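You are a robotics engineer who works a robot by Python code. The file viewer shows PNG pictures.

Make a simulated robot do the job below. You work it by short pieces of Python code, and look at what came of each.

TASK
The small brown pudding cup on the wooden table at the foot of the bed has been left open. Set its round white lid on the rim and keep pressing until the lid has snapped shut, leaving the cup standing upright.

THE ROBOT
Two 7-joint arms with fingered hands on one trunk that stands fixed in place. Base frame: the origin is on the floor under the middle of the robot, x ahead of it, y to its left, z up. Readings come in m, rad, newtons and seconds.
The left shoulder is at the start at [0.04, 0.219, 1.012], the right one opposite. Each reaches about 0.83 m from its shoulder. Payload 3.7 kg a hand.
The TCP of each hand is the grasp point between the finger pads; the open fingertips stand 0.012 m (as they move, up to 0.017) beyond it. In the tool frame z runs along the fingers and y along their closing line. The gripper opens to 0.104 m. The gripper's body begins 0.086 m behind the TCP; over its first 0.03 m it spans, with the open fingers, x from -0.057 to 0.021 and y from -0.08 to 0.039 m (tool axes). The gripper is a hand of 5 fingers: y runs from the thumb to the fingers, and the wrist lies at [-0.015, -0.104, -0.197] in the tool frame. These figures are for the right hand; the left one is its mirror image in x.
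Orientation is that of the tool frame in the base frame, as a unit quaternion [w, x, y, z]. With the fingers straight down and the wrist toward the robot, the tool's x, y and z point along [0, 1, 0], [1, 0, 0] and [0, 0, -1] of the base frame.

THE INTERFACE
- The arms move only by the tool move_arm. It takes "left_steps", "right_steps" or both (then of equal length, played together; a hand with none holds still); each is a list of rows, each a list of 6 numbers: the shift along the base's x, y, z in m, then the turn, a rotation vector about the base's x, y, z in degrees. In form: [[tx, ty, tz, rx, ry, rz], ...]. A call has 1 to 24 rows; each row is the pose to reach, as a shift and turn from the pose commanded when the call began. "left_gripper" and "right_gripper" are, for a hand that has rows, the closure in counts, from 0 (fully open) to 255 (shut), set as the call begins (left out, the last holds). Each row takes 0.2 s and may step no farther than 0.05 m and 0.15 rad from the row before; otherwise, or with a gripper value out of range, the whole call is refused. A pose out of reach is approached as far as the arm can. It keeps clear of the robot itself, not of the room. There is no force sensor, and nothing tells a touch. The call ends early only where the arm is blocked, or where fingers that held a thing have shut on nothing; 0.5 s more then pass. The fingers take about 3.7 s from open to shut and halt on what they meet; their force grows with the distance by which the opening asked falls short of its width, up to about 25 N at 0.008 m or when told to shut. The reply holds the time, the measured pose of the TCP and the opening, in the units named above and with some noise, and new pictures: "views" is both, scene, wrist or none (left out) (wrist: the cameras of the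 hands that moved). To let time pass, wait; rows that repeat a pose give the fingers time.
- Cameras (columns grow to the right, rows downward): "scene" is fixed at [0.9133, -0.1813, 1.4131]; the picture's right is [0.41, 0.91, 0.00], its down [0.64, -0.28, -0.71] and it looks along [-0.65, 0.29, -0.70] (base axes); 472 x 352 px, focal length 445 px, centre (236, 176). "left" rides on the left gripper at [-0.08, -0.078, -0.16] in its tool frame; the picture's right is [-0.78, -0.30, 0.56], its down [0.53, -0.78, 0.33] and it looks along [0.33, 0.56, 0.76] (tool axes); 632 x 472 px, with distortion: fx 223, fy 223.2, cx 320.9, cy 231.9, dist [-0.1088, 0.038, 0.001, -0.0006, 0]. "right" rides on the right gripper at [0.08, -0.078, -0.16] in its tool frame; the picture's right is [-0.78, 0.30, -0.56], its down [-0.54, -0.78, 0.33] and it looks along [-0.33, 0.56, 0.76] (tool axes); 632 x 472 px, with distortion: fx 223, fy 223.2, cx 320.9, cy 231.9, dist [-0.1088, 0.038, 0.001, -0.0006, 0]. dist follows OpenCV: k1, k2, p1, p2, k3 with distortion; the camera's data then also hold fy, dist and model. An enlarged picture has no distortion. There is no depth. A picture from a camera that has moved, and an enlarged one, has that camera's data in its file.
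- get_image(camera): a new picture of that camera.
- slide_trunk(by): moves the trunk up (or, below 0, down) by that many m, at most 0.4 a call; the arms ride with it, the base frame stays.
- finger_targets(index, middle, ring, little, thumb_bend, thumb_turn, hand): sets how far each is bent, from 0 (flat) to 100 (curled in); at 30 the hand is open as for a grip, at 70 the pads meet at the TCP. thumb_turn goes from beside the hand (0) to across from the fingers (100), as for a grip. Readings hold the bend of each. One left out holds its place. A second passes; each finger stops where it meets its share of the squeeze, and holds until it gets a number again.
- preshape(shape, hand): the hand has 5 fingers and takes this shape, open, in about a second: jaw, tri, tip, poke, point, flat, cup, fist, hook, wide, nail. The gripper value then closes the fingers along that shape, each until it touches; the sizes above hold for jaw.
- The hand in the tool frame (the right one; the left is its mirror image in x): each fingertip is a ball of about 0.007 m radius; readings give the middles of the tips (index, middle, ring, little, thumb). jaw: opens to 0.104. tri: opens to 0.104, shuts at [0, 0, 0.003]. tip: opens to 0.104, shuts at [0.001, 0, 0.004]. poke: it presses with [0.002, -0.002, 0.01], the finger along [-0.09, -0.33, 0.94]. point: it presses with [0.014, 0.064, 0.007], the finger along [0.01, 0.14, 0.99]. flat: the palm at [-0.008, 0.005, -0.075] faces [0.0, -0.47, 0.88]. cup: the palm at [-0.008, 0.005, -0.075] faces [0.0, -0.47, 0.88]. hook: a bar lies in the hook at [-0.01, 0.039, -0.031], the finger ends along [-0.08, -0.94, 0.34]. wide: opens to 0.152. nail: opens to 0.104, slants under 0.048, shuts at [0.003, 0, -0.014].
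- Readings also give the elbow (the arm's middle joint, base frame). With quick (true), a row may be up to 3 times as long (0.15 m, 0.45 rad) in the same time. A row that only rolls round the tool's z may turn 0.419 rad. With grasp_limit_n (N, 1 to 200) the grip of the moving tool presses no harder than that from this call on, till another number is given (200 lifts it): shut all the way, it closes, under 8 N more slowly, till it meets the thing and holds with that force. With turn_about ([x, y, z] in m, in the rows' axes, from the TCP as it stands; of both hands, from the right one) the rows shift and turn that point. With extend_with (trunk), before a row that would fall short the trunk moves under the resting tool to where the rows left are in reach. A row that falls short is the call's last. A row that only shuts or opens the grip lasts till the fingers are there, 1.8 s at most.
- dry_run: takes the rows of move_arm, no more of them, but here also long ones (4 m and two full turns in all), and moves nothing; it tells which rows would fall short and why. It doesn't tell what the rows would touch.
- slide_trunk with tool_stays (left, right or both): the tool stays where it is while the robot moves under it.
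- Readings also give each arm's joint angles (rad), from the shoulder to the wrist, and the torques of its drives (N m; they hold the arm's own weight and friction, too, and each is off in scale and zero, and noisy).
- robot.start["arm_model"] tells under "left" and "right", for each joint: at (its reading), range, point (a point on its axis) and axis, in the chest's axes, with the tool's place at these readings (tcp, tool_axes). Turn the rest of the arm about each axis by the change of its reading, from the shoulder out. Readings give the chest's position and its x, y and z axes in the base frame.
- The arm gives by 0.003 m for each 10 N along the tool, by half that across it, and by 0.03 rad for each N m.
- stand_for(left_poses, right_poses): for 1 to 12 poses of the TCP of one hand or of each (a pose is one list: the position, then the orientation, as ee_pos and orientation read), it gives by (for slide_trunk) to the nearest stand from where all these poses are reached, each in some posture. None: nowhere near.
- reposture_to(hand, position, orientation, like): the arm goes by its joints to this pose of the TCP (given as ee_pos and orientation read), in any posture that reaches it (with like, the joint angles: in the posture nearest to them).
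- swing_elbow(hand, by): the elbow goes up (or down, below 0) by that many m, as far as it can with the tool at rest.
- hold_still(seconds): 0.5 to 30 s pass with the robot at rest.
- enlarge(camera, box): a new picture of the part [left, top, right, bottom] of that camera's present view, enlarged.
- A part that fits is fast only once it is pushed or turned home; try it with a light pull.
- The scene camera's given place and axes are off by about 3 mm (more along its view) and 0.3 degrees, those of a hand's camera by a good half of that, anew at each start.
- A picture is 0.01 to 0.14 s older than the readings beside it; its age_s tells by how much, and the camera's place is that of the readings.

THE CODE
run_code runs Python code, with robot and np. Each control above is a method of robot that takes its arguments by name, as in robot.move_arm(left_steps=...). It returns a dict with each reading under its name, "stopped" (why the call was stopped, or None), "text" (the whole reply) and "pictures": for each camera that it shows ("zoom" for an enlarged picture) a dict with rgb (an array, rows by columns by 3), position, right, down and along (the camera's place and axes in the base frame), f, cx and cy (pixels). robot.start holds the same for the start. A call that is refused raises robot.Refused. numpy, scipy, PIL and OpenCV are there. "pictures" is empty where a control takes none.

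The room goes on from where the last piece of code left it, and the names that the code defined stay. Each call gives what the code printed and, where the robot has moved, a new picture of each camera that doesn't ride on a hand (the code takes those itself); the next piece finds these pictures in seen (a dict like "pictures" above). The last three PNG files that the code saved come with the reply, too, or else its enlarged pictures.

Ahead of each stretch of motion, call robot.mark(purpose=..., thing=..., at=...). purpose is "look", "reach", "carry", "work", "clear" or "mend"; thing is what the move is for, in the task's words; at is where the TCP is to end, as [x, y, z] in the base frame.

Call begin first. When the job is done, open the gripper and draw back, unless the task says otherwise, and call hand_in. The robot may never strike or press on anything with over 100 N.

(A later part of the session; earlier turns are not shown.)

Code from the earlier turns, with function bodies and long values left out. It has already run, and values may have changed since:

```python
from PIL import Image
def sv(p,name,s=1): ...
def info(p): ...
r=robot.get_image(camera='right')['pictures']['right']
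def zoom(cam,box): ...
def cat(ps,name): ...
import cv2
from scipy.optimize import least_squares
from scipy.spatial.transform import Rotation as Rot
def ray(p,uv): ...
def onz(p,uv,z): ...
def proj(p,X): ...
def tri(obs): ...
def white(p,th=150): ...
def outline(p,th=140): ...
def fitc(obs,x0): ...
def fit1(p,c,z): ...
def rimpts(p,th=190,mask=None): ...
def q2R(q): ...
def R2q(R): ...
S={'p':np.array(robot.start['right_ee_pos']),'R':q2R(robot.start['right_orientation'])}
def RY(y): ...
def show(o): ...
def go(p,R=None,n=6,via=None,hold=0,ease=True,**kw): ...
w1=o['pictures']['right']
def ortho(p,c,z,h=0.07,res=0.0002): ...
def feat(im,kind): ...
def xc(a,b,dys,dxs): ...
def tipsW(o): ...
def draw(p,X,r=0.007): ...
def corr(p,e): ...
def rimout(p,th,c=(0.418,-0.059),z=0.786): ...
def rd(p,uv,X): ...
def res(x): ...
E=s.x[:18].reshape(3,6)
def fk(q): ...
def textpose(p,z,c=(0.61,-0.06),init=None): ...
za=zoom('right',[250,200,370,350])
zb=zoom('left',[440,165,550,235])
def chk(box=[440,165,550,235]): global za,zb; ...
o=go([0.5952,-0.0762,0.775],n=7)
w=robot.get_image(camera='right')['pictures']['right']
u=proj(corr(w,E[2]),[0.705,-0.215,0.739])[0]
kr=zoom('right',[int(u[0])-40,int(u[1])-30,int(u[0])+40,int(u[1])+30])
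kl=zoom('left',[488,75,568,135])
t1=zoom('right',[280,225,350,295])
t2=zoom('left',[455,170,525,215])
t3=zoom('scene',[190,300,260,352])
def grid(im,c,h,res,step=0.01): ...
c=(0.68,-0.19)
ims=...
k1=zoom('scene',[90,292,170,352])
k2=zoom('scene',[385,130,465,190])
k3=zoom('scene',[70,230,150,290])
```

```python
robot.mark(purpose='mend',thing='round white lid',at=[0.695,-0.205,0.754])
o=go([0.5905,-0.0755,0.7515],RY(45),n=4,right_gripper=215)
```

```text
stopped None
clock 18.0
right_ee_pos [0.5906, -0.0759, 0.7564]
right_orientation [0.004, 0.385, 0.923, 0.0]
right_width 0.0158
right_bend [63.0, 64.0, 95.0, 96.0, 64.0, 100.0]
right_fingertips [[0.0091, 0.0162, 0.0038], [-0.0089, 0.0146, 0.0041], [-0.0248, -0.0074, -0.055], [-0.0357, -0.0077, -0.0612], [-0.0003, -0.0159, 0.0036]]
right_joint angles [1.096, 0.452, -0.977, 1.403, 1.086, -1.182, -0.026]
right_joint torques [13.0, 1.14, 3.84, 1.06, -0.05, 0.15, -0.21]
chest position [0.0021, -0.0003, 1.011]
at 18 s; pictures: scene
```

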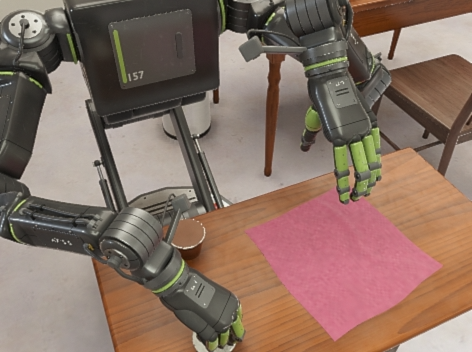

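```python
def lidfit(p,k,z,c0,th=115):
    im=p['rgb'].astype(float);m=((im[...,2]>0.74*im[...,0])&(im[...,2]>th)&(im[...,1]>im[...,2]*1.02)).astype(np.uint8)
    m=cv2.morphologyEx(m,cv2.MORPH_OPEN,np.ones((3,3),np.uint8))
    cs,_=cv2.findContours(m,cv2.RETR_EXTERNAL,cv2.CHAIN_APPROX_NONE);cs=max(cs,key=cv2.contourArea)[:,0,:].astype(float)
    P=onz(corr(p,E[k]),cs,z)[:,:2];x=c0
    for fs in (0.005,0.0005): x=least_squares(lambda x:np.linalg.norm(P-x,axis=1)-0.0355,x,loss='cauchy',f_scale=fs).x
    return x
o=go([0.668,-0.172,0.7525],RY(41),n=12)
za=zoom('right',[210,185,420,365]);zb=zoom('left',[465,95,565,170])
print(za['position'],lidfit(za,2,0.742,[0.67,-0.175]))
cat([za,zb],'a.png')
c=(0.68,-0.19);Image.fromarray(grid(ortho(corr(za,E[2]),c,0.741,h=0.07,res=0.0002),c,0.07,0.0002)).save('b.png')
```

```text
stopped None
clock 20.9
right_ee_pos [0.6674, -0.1719, 0.7566]
right_orientation [0.002, 0.415, 0.91, 0.001]
right_width 0.0173
right_bend [64.0, 64.0, 95.0, 96.0, 63.0, 100.0]
right_fingertips [[0.0089, 0.0151, 0.0037], [-0.0089, 0.0146, 0.0041], [-0.0248, -0.0074, -0.055], [-0.0357, -0.0077, -0.0612], [-0.0012, -0.017, 0.0029]]
right_joint angles [1.189, 0.426, -0.895, 0.955, 1.22, -1.143, -0.393]
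right_joint torques [15.63, 2.41, 3.44, 1.18, -0.25, 0.24, -0.27]
chest position [0.0025, -0.0003, 1.0109]
[ 0.555  -0.1635  0.9157] [ 0.69805571 -0.24043912]
at 22 s; pictures: scene, a.png, b.png
```

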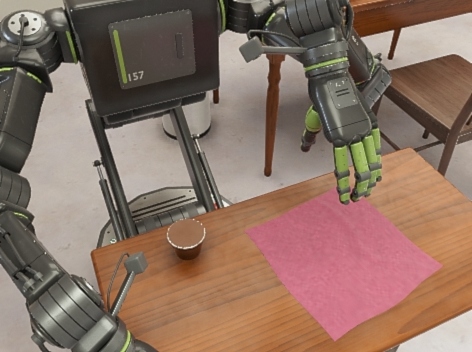

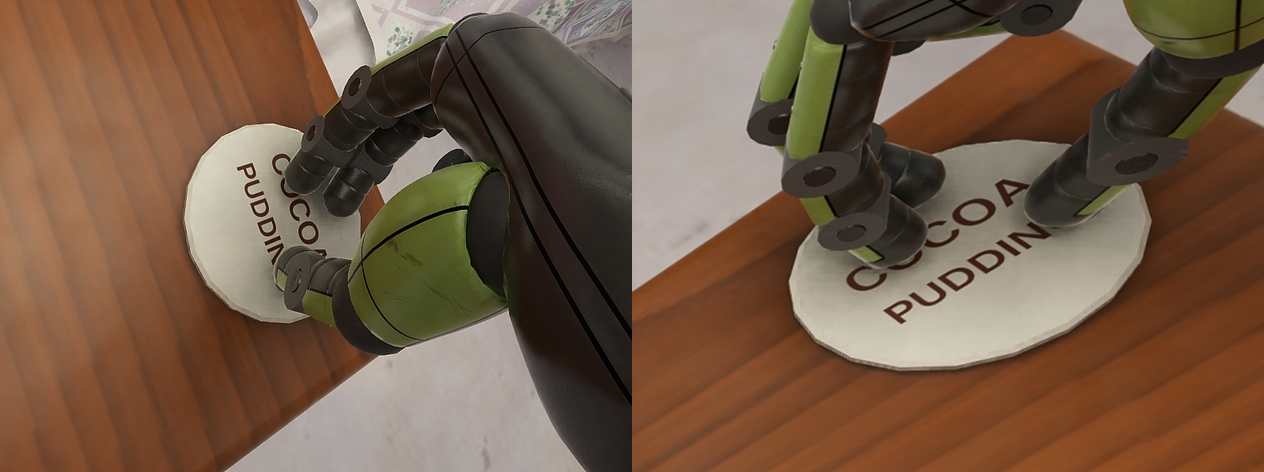

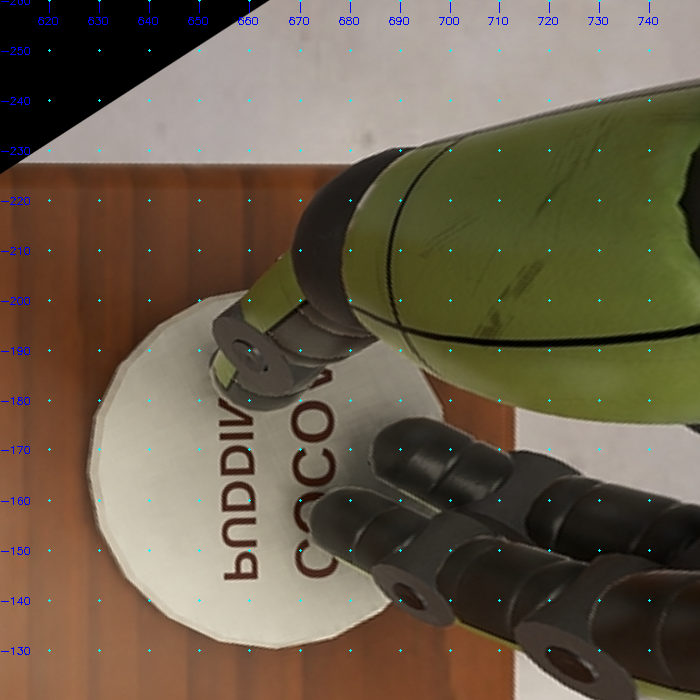

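```python
o=go([0.7035,-0.2155,0.7522],RY(40),n=8)
def corner_view():
    global za,zb
    za=zoom('right',[210,185,420,365]);zb=zoom('left',[480,80,570,148])
    print(za['position']);print(tipsW(S['o']).round(4))
    cat([za,zb],'a.png')
    c=(0.69,-0.20);Image.fromarray(np.hstack([grid(ortho(corr(p,E[k]),c,0.741,h=0.06,res=0.0002)[:600,:600],c,0.06,0.0002) for p,k in ((za,2),(zb,1))])).save('b.png')
corner_view()
```

```text
stopped None
clock 23.7
right_ee_pos [0.703, -0.2148, 0.7539]
right_orientation [-0.001, 0.422, 0.907, -0.001]
right_width 0.0159
right_bend [67.0, 67.0, 97.0, 98.0, 64.0, 100.0]
right_fingertips [[0.0075, 0.0117, 0.0018], [-0.0091, 0.0121, 0.0032], [-0.0249, -0.0069, -0.0589], [-0.0355, -0.0082, -0.0645], [0.0004, -0.0119, 0.0016]]
right_joint angles [1.306, 0.319, -0.848, 0.532, 1.285, -1.126, -0.682]
right_joint torques [16.77, 2.34, 2.49, 1.85, -0.22, 0.2, -0.26]
chest position [0.0027, 0.0003, 1.0111]
[ 0.5919 -0.2048  0.9148]
[[ 0.7071 -0.2015  0.7521]
 [ 0.7181 -0.214   0.7507]
 [ 0.7139 -0.2382  0.8128]
 [ 0.7198 -0.2472  0.8184]
 [ 0.6936 -0.2222  0.7523]]
at 24 s; pictures: scene, a.png, b.png
```

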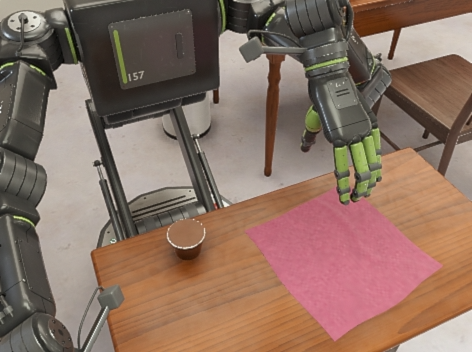

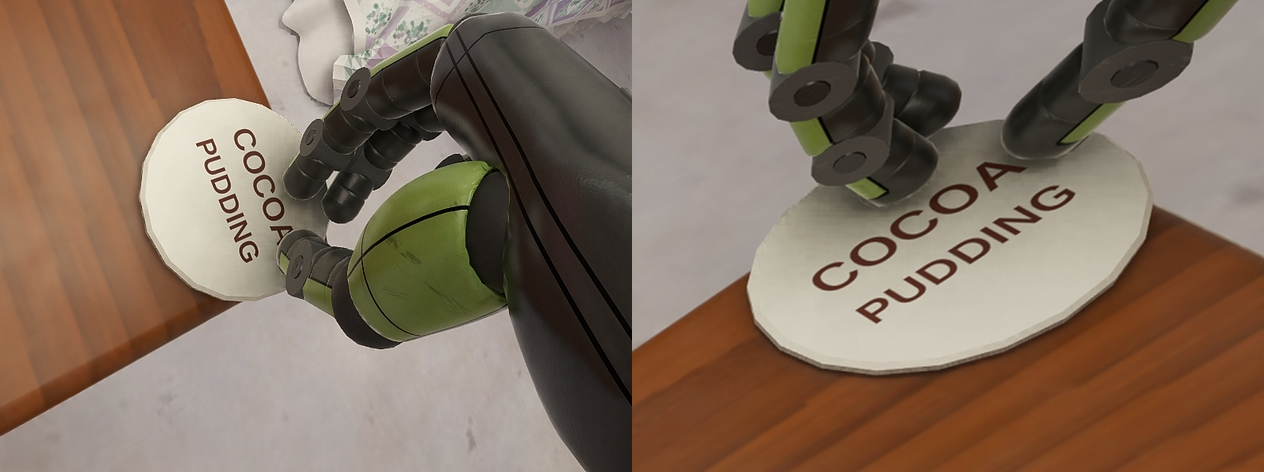

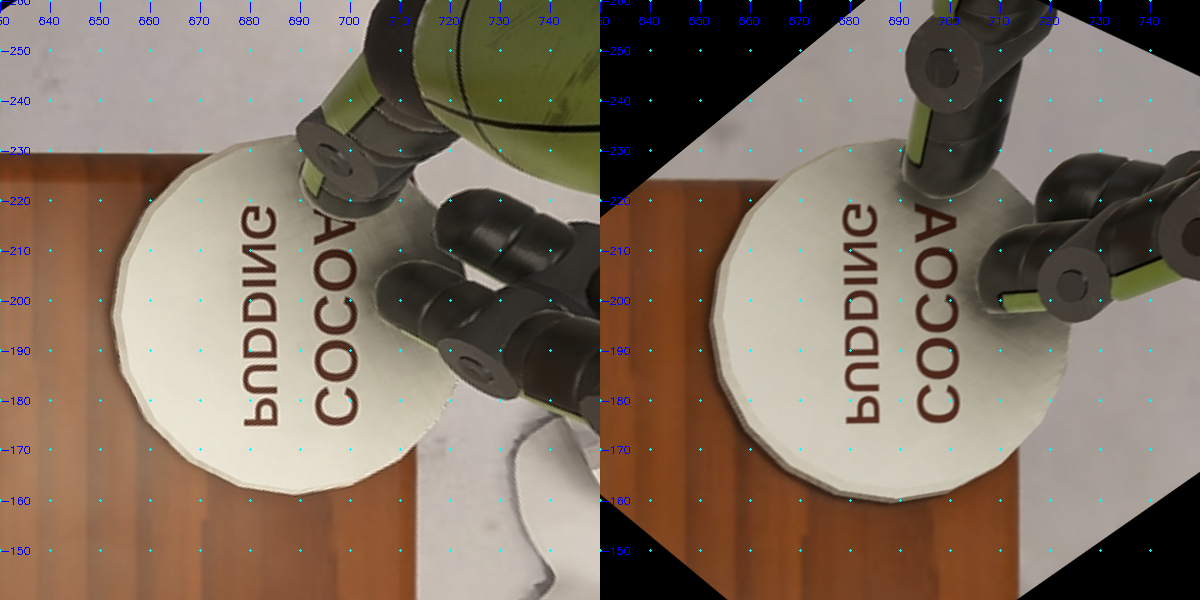

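```python
robot.mark(purpose='mend',thing='round white lid',at=[0.693,-0.203,0.754])
o=go([0.682,-0.191,0.7518],n=7,via=[[0.7035,-0.2155,0.772],[0.692,-0.203,0.77],[0.682,-0.191,0.772]],right_gripper=200)
o=go([0.6935,-0.2035,0.7518],n=4)
corner_view()
```

```text
stopped None
clock 25.4
right_ee_pos [0.6813, -0.1916, 0.7557]
right_orientation [0.001, 0.422, 0.906, 0.001]
right_width 0.0239
right_bend [61.0, 61.0, 95.0, 96.0, 60.0, 100.0]
right_fingertips [[0.0089, 0.0182, 0.0039], [-0.009, 0.0188, 0.004], [-0.0248, -0.0071, -0.0551], [-0.0367, -0.0082, -0.0611], [0.0001, -0.0194, 0.003]]
right_joint angles [1.216, 0.401, -0.864, 0.829, 1.23, -1.141, -0.482]
right_joint torques [15.82, 0.71, 3.08, 1.58, 0.21, -0.03, -0.17]
chest position [0.0026, 0.0001, 1.0112]
stopped None
clock 26.5
right_ee_pos [0.6941, -0.2011, 0.7546]
right_orientation [-0.001, 0.422, 0.906, -0.001]
right_width 0.0227
right_bend [61.0, 61.0, 95.0, 96.0, 61.0, 100.0]
right_fingertips [[0.0089, 0.0182, 0.0039], [-0.009, 0.0188, 0.004], [-0.0248, -0.0071, -0.0551], [-0.0367, -0.0082, -0.0611], [0.0009, -0.0175, 0.0026]]
right_joint angles [1.258, 0.358, -0.85, 0.682, 1.253, -1.14, -0.579]
right_joint torques [17.01, 1.94, 2.91, 1.18, -0.38, 0.37, -0.38]
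chest position [0.0026, 0.0004, 1.0111]
[ 0.5843 -0.1913  0.9163]
[[ 0.7023 -0.1826  0.7507]
 [ 0.7143 -0.1959  0.7505]
 [ 0.7048 -0.2246  0.8097]
 [ 0.7116 -0.2344  0.8157]
 [ 0.6801 -0.2117  0.752 ]]
at 27 s; pictures: scene, a.png, b.png
```

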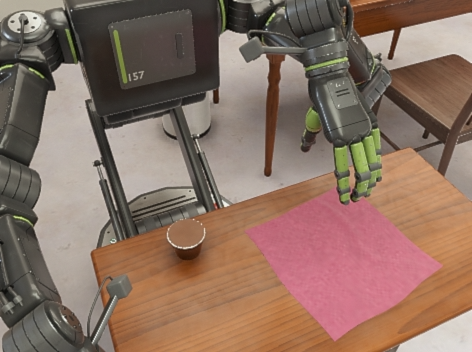

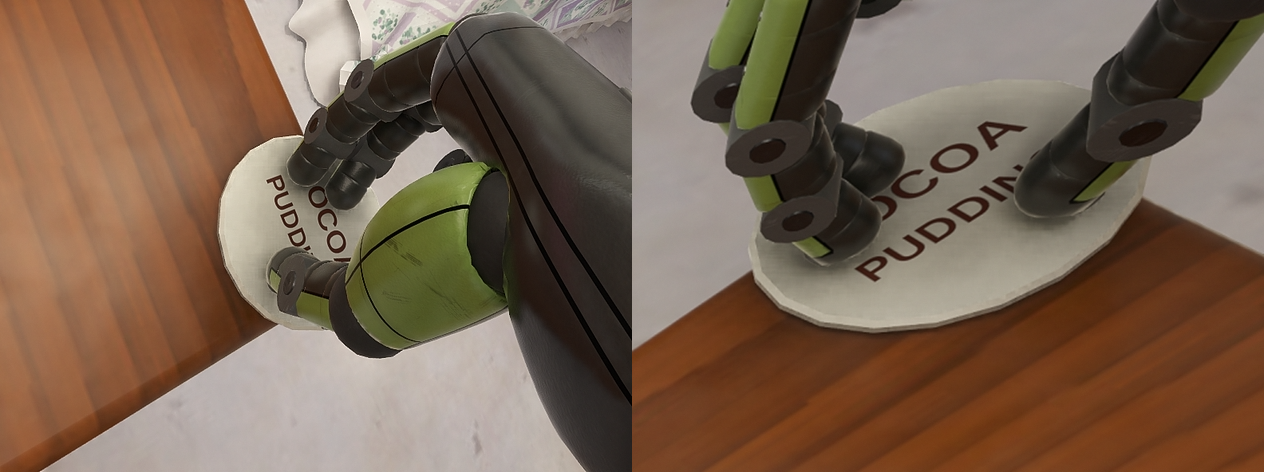

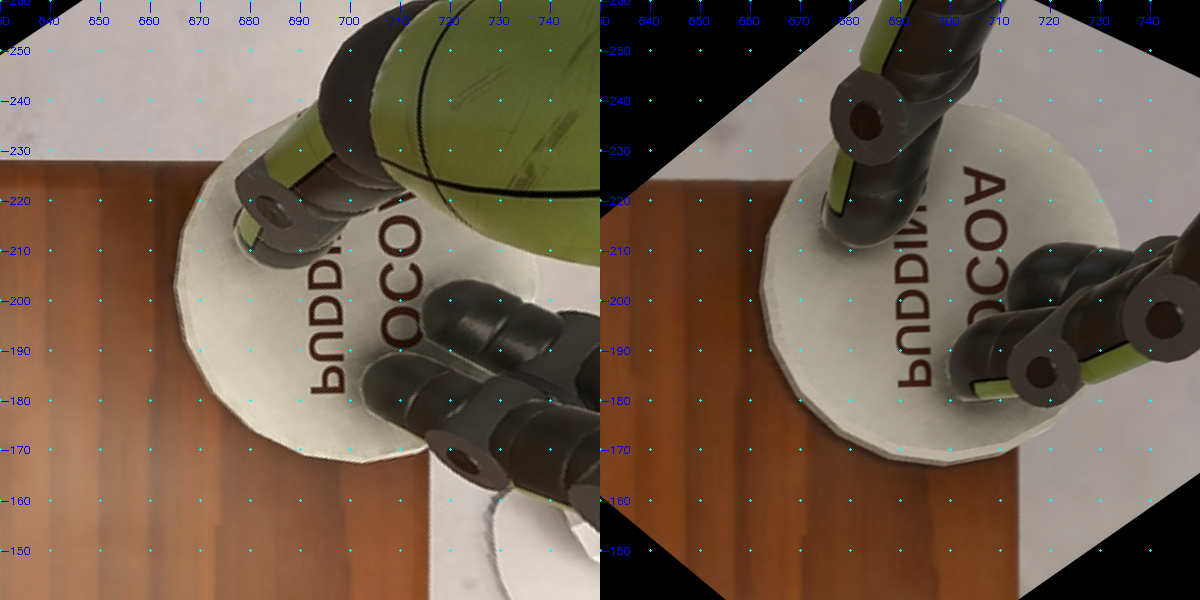

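```python
o=go([0.6932,-0.2088,0.7518],n=2)
o=go([0.6935,-0.2075,0.763],n=2)
o=go([0.698,-0.208,0.762],n=6,right_gripper=45)
corner_view()
```

```text
stopped None
clock 27.4
right_ee_pos [0.6944, -0.2068, 0.7554]
right_orientation [0.0, 0.422, 0.906, 0.0]
right_width 0.0237
right_bend [61.0, 61.0, 95.0, 96.0, 61.0, 100.0]
right_fingertips [[0.0089, 0.0182, 0.0039], [-0.009, 0.0188, 0.004], [-0.0248, -0.0071, -0.0551], [-0.0367, -0.0082, -0.0611], [-0.0013, -0.0191, 0.0025]]
right_joint angles [1.258, 0.363, -0.845, 0.677, 1.257, -1.14, -0.593]
right_joint torques [16.71, 1.96, 2.69, 1.4, -0.33, 0.15, -0.24]
chest position [0.0026, 0.0005, 1.0111]
stopped None
clock 28.9
right_ee_pos [0.6932, -0.2072, 0.7625]
right_orientation [0.0, 0.422, 0.906, -0.001]
right_width 0.0243
right_bend [61.0, 61.0, 95.0, 96.0, 60.0, 100.0]
right_fingertips [[0.0089, 0.0182, 0.0039], [-0.009, 0.0188, 0.004], [-0.0248, -0.0071, -0.0551], [-0.0367, -0.0082, -0.0611], [-0.0002, -0.019, 0.0036]]
right_joint angles [1.265, 0.372, -0.845, 0.7, 1.251, -1.155, -0.576]
right_joint torques [20.33, 1.61, 3.97, 3.0, 0.39, 0.4, 0.01]
chest position [0.0035, -0.0015, 1.0112]
stopped None
clock 30.7
right_ee_pos [0.698, -0.2083, 0.7616]
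right_orientation [0.0, 0.422, 0.906, -0.001]
right_width 0.0853
right_bend [37.0, 37.0, 95.0, 96.0, 38.0, 99.0]
right_fingertips [[0.0091, 0.0498, 0.0035], [-0.0093, 0.0495, 0.0046], [-0.0248, -0.0071, -0.0551], [-0.0367, -0.0082, -0.0611], [0.0005, -0.0511, 0.0026]]
right_joint angles [1.281, 0.349, -0.841, 0.641, 1.255, -1.148, -0.609]
right_joint torques [21.37, 0.99, 4.02, 3.02, 0.48, 0.5, -0.05]
chest position [0.0036, -0.0015, 1.0112]
[ 0.5881 -0.1978  0.9221]
[[ 0.7303 -0.1693  0.758 ]
 [ 0.7419 -0.1836  0.7569]
 [ 0.7086 -0.2318  0.8167]
 [ 0.7154 -0.2416  0.8227]
 [ 0.6586 -0.2408  0.7591]]
at 31 s; pictures: scene, a.png, b.png
```

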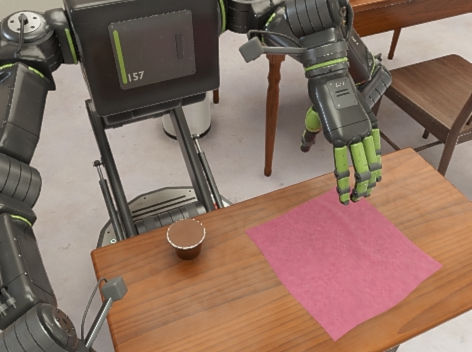

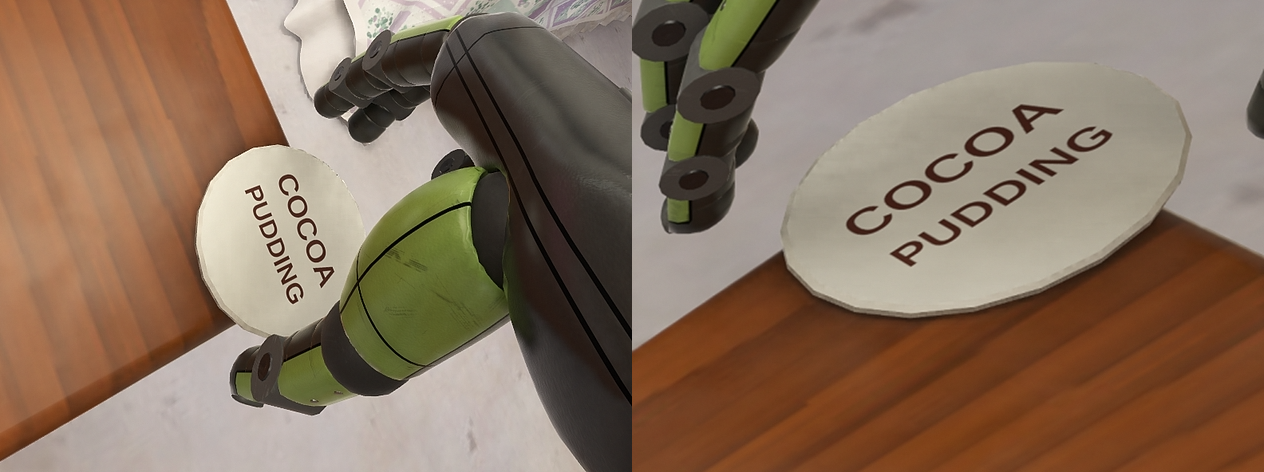

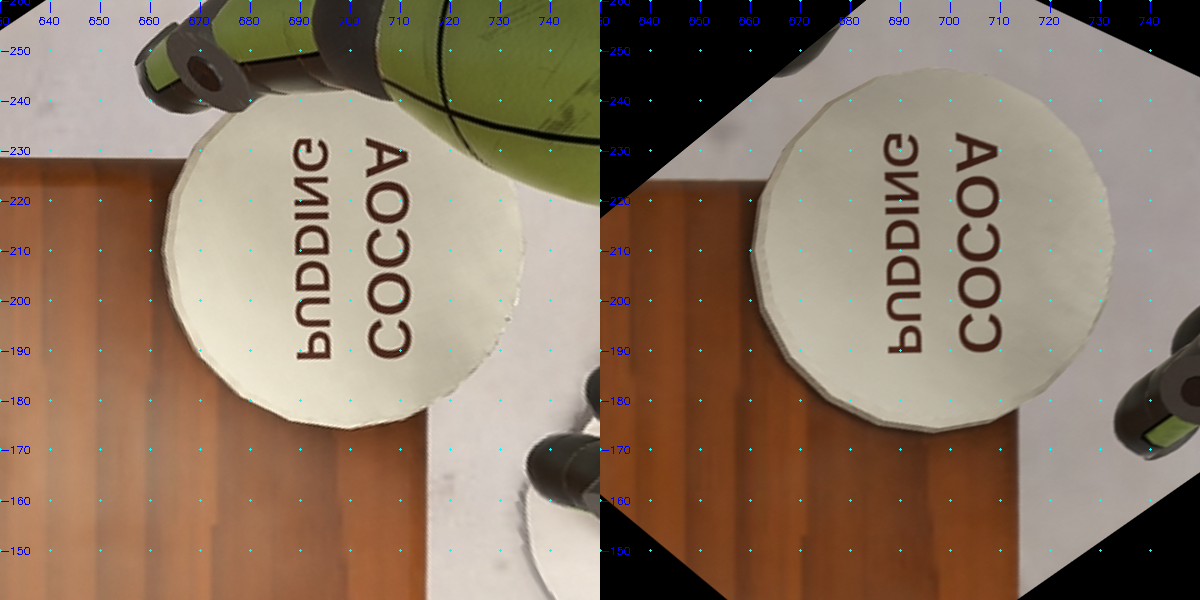

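```python
robot.mark(purpose='reach',thing='round white lid',at=[0.6975,-0.2095,0.7443])
def tilt(yaw,a): y=np.radians(yaw);return Rot.from_rotvec(np.radians(a)*np.array([np.sin(y),-np.cos(y),0]))*RY(yaw)
o=go([0.6982,-0.2092,0.7432],tilt(38,0.8),n=4,right_gripper=58)
corner_view()
zz=zoom('left',[470,80,590,150]);sv(draw(corr(zz,E[1]),tipsW(o)[[0,1,4]]),'c.png',2)
```

```text
stopped None
clock 32.0
right_ee_pos [0.6992, -0.208, 0.7438]
right_orientation [0.001, 0.436, 0.9, 0.004]
right_width 0.082
right_bend [39.0, 39.0, 95.0, 96.0, 38.0, 99.0]
right_fingertips [[0.0084, 0.0486, 0.0046], [-0.0082, 0.0467, 0.0043], [-0.0257, -0.0074, -0.0561], [-0.0369, -0.0082, -0.0622], [-0.0003, -0.0481, 0.0031]]
right_joint angles [1.241, 0.353, -0.838, 0.656, 1.239, -1.101, -0.583]
right_joint torques [20.82, 1.43, 3.95, 3.18, 0.43, 0.44, -0.04]
chest position [0.0035, -0.0015, 1.0112]
[ 0.5881 -0.1951  0.9024]
[[ 0.7322 -0.1713  0.7396]
 [ 0.741  -0.1855  0.7399]
 [ 0.709  -0.2331  0.7998]
 [ 0.7153 -0.2424  0.8059]
 [ 0.6617 -0.238   0.7403]]
at 32 s; pictures: scene, a.png, b.png, c.png
```

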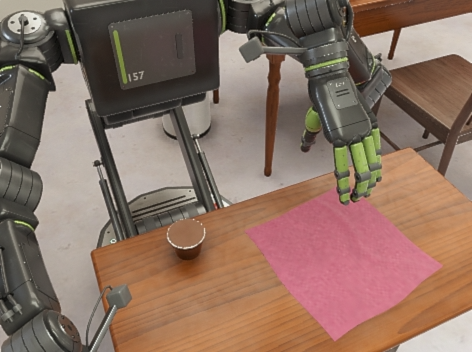

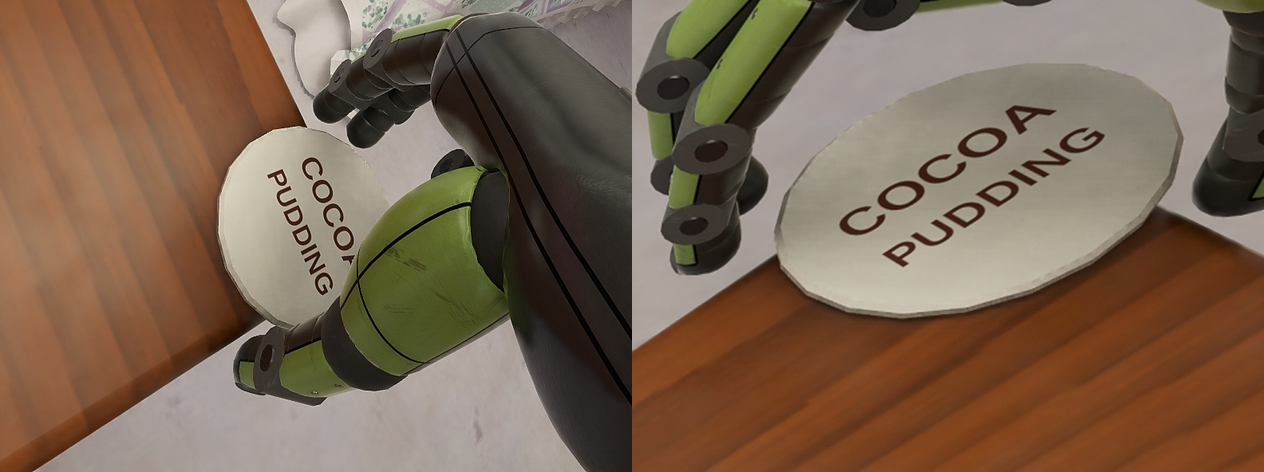

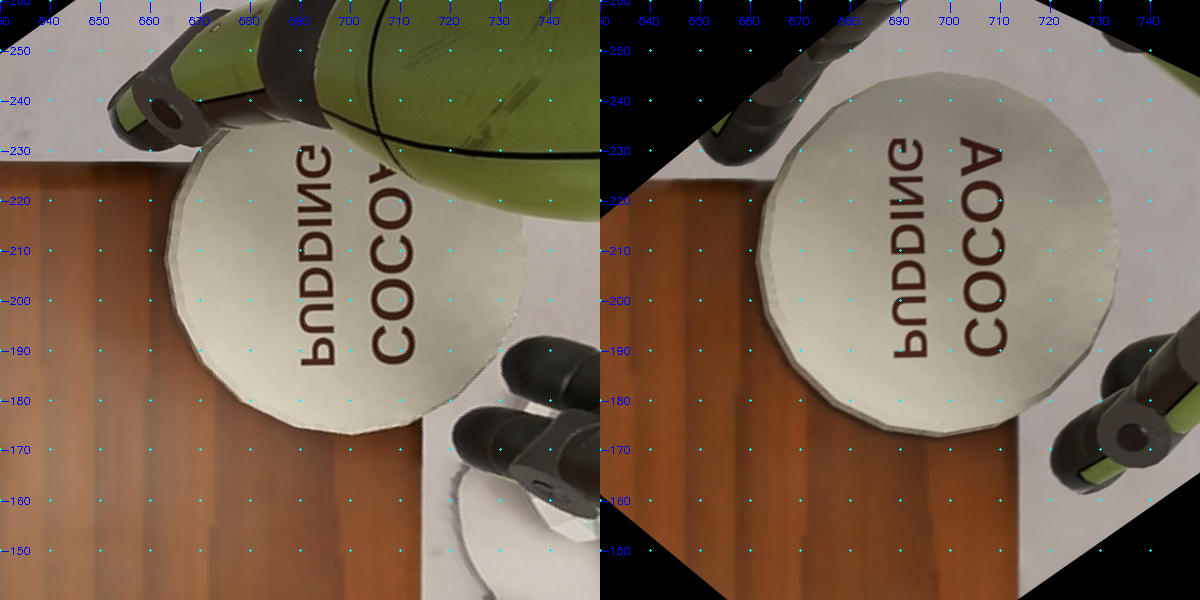

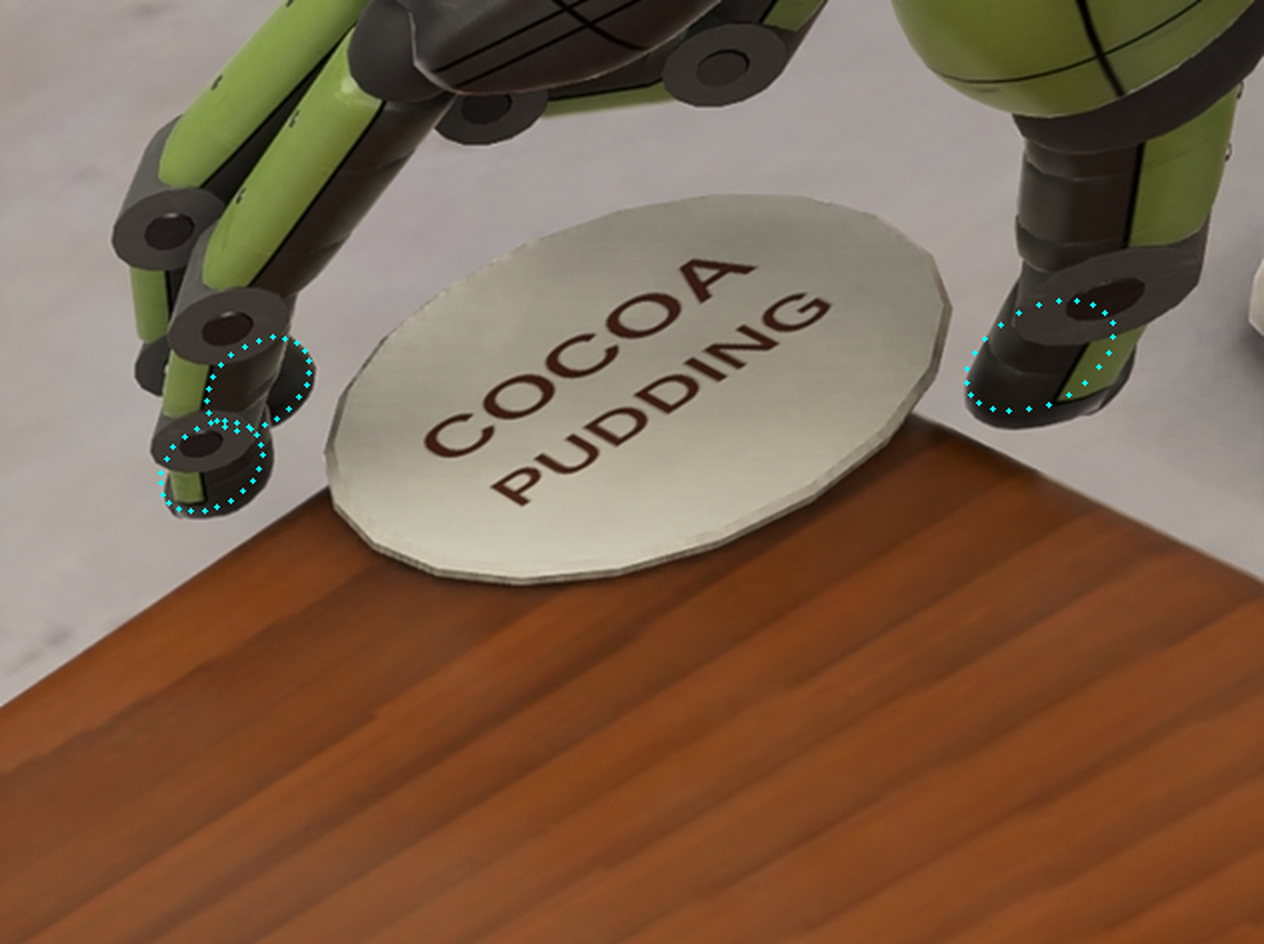

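```python
o=go([0.6977,-0.2100,0.7439],tilt(40,0.8),n=1,hold=6,right_gripper=255,grasp_limit_n=4)
corner_view()
zz=zoom('left',[470,80,590,150]);sv(zz,'c.png',2)
```

```text
stopped None
clock 33.5
right_ee_pos [0.6976, -0.2097, 0.7429]
right_orientation [0.007, 0.423, 0.906, 0.006]
right_width 0.0698
right_bend [42.0, 45.0, 99.0, 100.0, 43.0, 99.0]
right_fingertips [[0.0085, 0.0428, 0.0042], [-0.0079, 0.0395, 0.0037], [-0.0253, -0.0073, -0.0613], [-0.0356, -0.0075, -0.0662], [0.0004, -0.0425, 0.0025]]
right_joint angles [1.237, 0.358, -0.829, 0.658, 1.255, -1.105, -0.623]
right_joint torques [20.25, 1.43, 3.85, 3.16, 0.59, 0.19, -0.02]
chest position [0.0038, -0.0016, 1.0112]
[ 0.5853 -0.1996  0.9017]
[[ 0.725  -0.1757  0.7394]
 [ 0.733  -0.1904  0.7399]
 [ 0.7072 -0.2341  0.8043]
 [ 0.7135 -0.2421  0.8092]
 [ 0.6648 -0.2367  0.7397]]
at 34 s; pictures: scene, a.png, b.png, c.png
```

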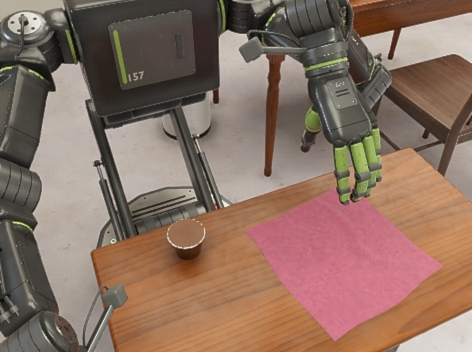

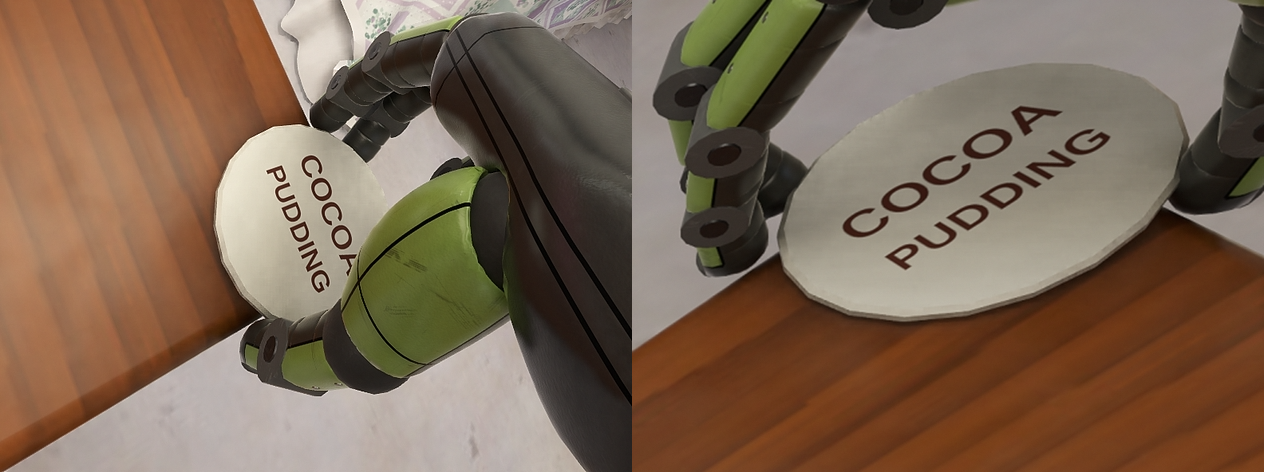

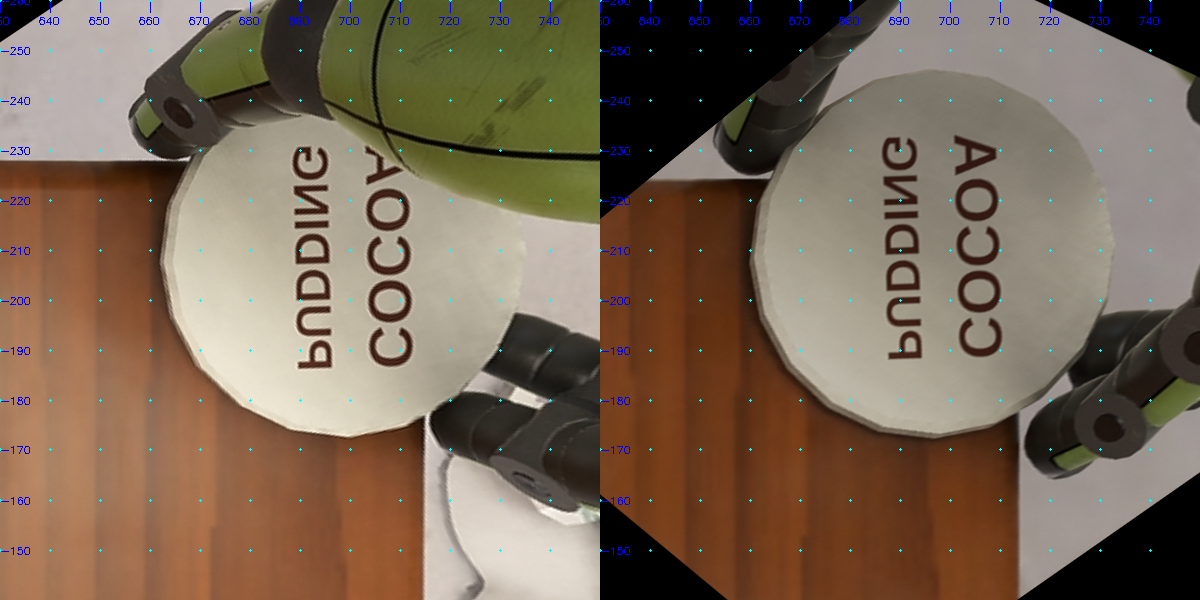

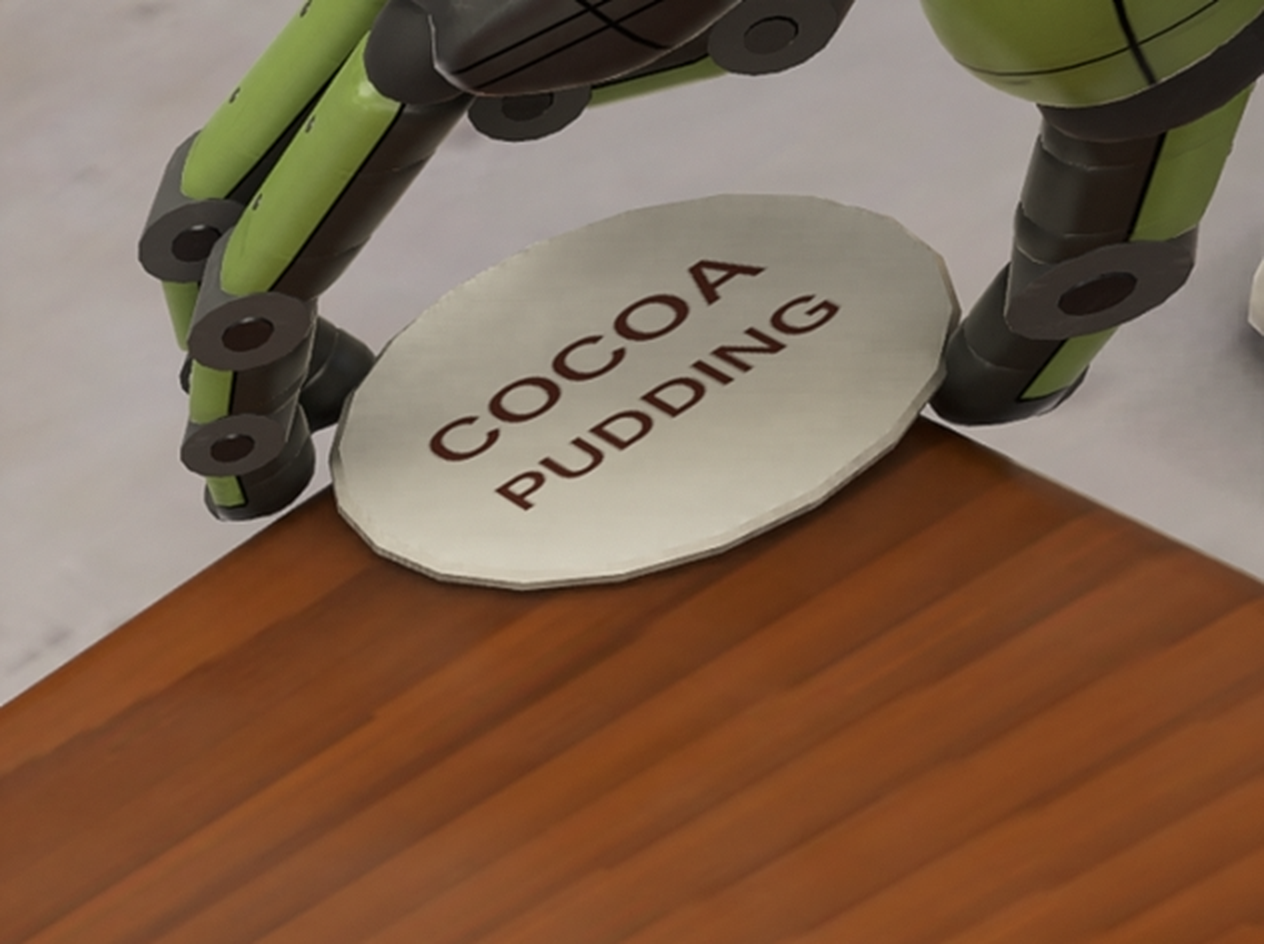

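```python
robot.mark(purpose='carry',thing='round white lid',at=[0.416,-0.0606,0.796])
o=go([0.6995,-0.2108,0.7475],n=4,via=[[0.7000,-0.2110,0.7439]])
corner_view()
zz=zoom('left',[470,80,590,150]);sv(zz,'c.png',2)
```

```text
stopped None
clock 34.7
right_ee_pos [0.7006, -0.2112, 0.7464]
right_orientation [0.007, 0.423, 0.906, 0.006]
right_width 0.0678
right_bend [44.0, 46.0, 100.0, 100.0, 43.0, 99.0]
right_fingertips [[0.0088, 0.0415, 0.0042], [-0.0079, 0.0395, 0.0037], [-0.0244, -0.0048, -0.062], [-0.0371, -0.0056, -0.0682], [-0.0005, -0.0417, 0.003]]
right_joint angles [1.253, 0.347, -0.826, 0.63, 1.257, -1.11, -0.639]
right_joint torques [21.23, 0.95, 3.95, 2.87, 0.5, 0.38, -0.08]
chest position [0.0036, -0.0015, 1.0112]
[ 0.5872 -0.2008  0.9062]
[[ 0.7268 -0.1778  0.7428]
 [ 0.736  -0.1919  0.7434]
 [ 0.7115 -0.2333  0.8085]
 [ 0.7189 -0.2436  0.8148]
 [ 0.669  -0.2383  0.7427]]
at 35 s; pictures: scene, a.png, b.png, c.png
```

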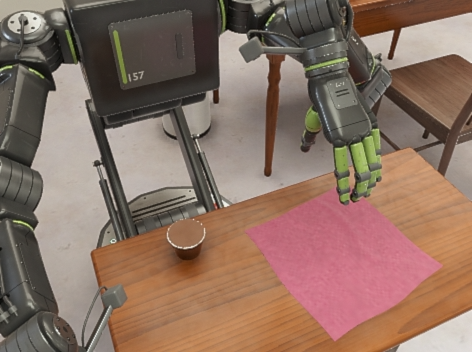

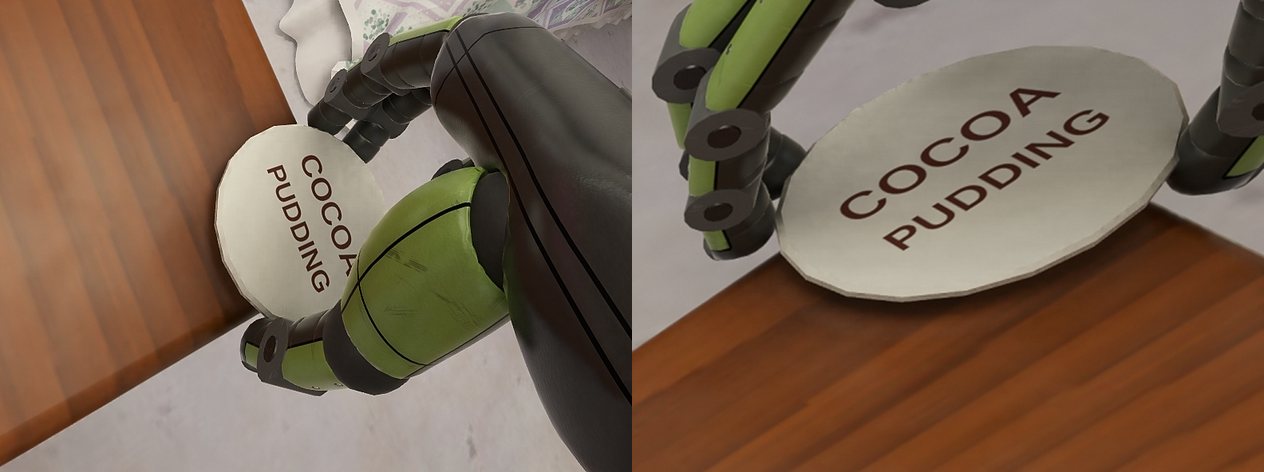

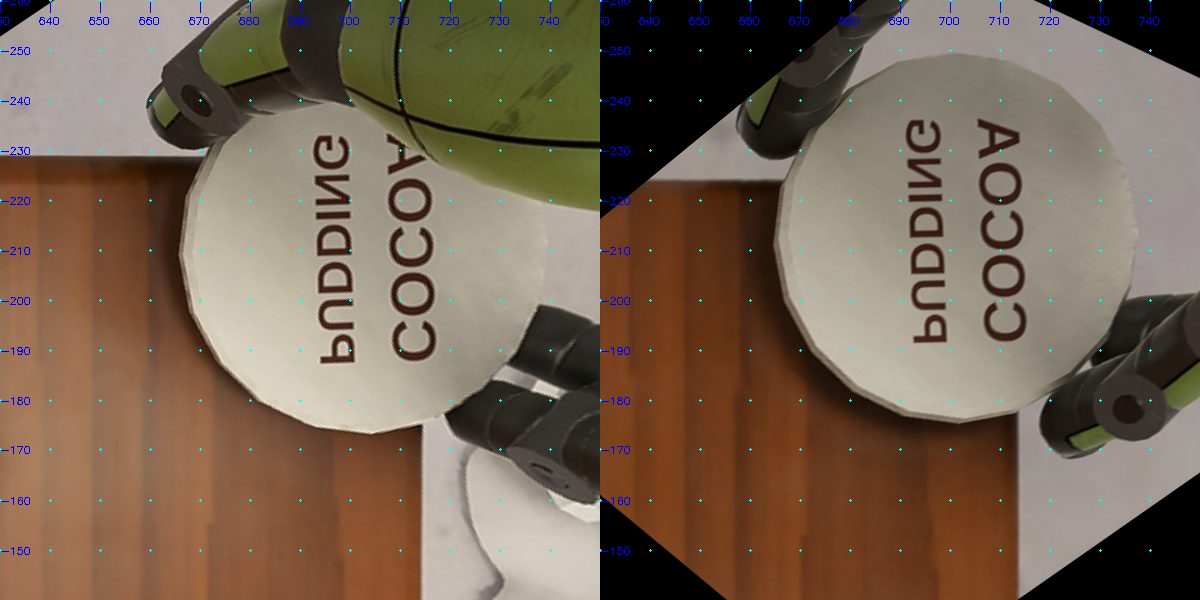

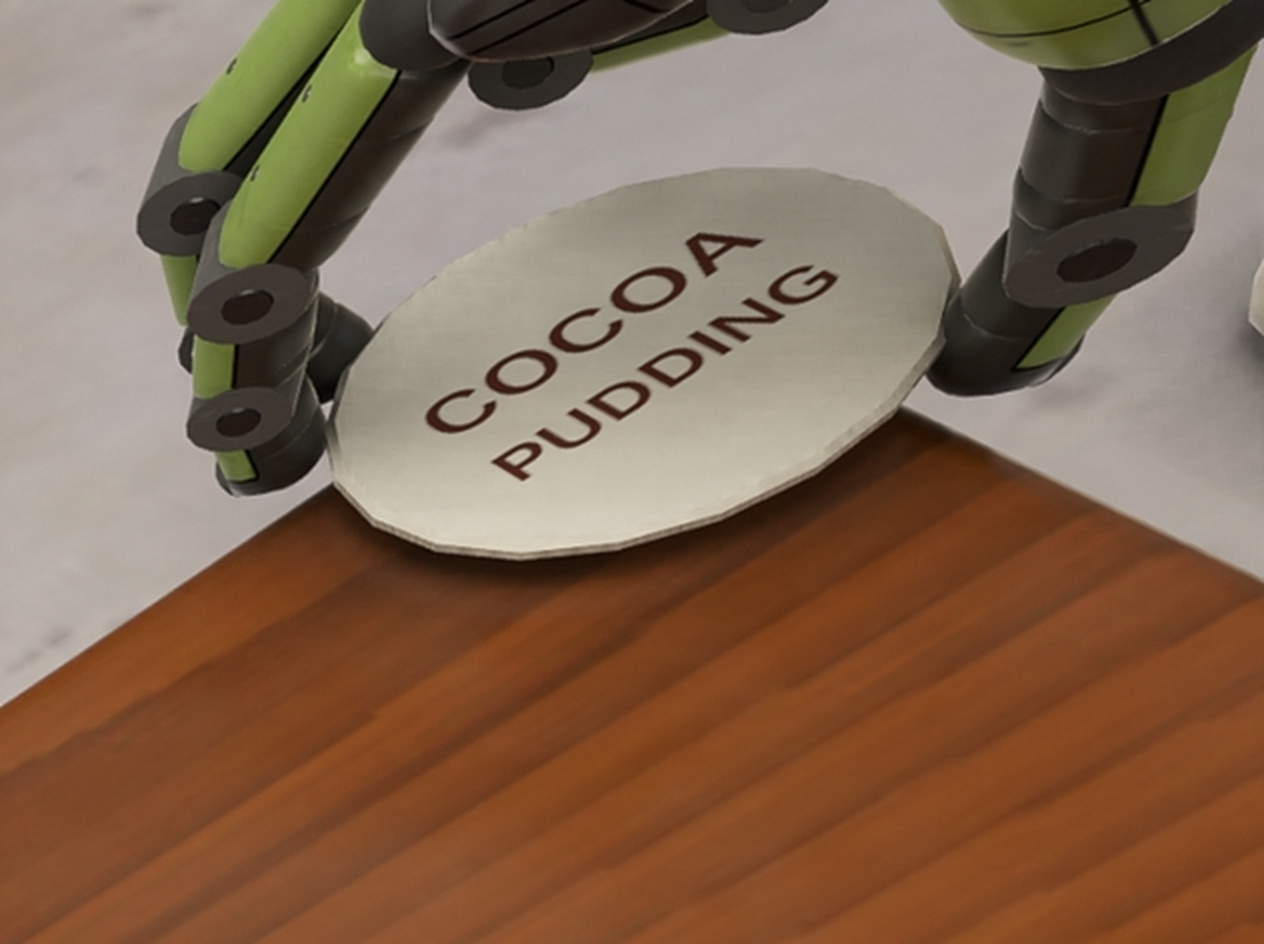

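```python
zheld=za
o=go([0.416,-0.0606,0.813],n=18,via=[[0.6995,-0.2108,0.80],[0.62,-0.16,0.83],[0.425,-0.065,0.84]])
def cup_view():
    global za,zb,zs
    za=zoom('right',[210,185,420,365]);zb=zoom('left',[512,265,632,365]);zs=zoom('scene',[145,200,231,265])
    print(za['position']);print(tipsW(S['o']).round(4))
    sv(za,'a.png',2);sv(zs,'b.png',2);sv(zb,'c.png',2)
cup_view()
```

```text
stopped None
clock 39.4
right_ee_pos [0.4163, -0.0613, 0.8118]
right_orientation [0.002, 0.423, 0.906, 0.007]
right_width 0.0678
right_bend [44.0, 46.0, 100.0, 100.0, 43.0, 99.0]
right_fingertips [[0.0088, 0.0415, 0.0042], [-0.0079, 0.0395, 0.0037], [-0.0244, -0.0048, -0.062], [-0.0371, -0.0056, -0.0682], [-0.0005, -0.0417, 0.003]]
right_joint angles [1.038, 0.654, -0.972, 2.203, 0.967, -1.475, 0.607]
right_joint torques [13.76, 1.13, 5.96, 0.89, -0.4, 0.51, -0.1]
chest position [0.0024, -0.0003, 1.0114]
[ 0.3041 -0.0507  0.9725]
[[ 0.4425 -0.0279  0.8082]
 [ 0.4517 -0.042   0.8087]
 [ 0.4277 -0.0838  0.8737]
 [ 0.4352 -0.0941  0.8798]
 [ 0.3847 -0.0884  0.8082]]
at 39 s; pictures: scene, a.png, b.png, c.png
```

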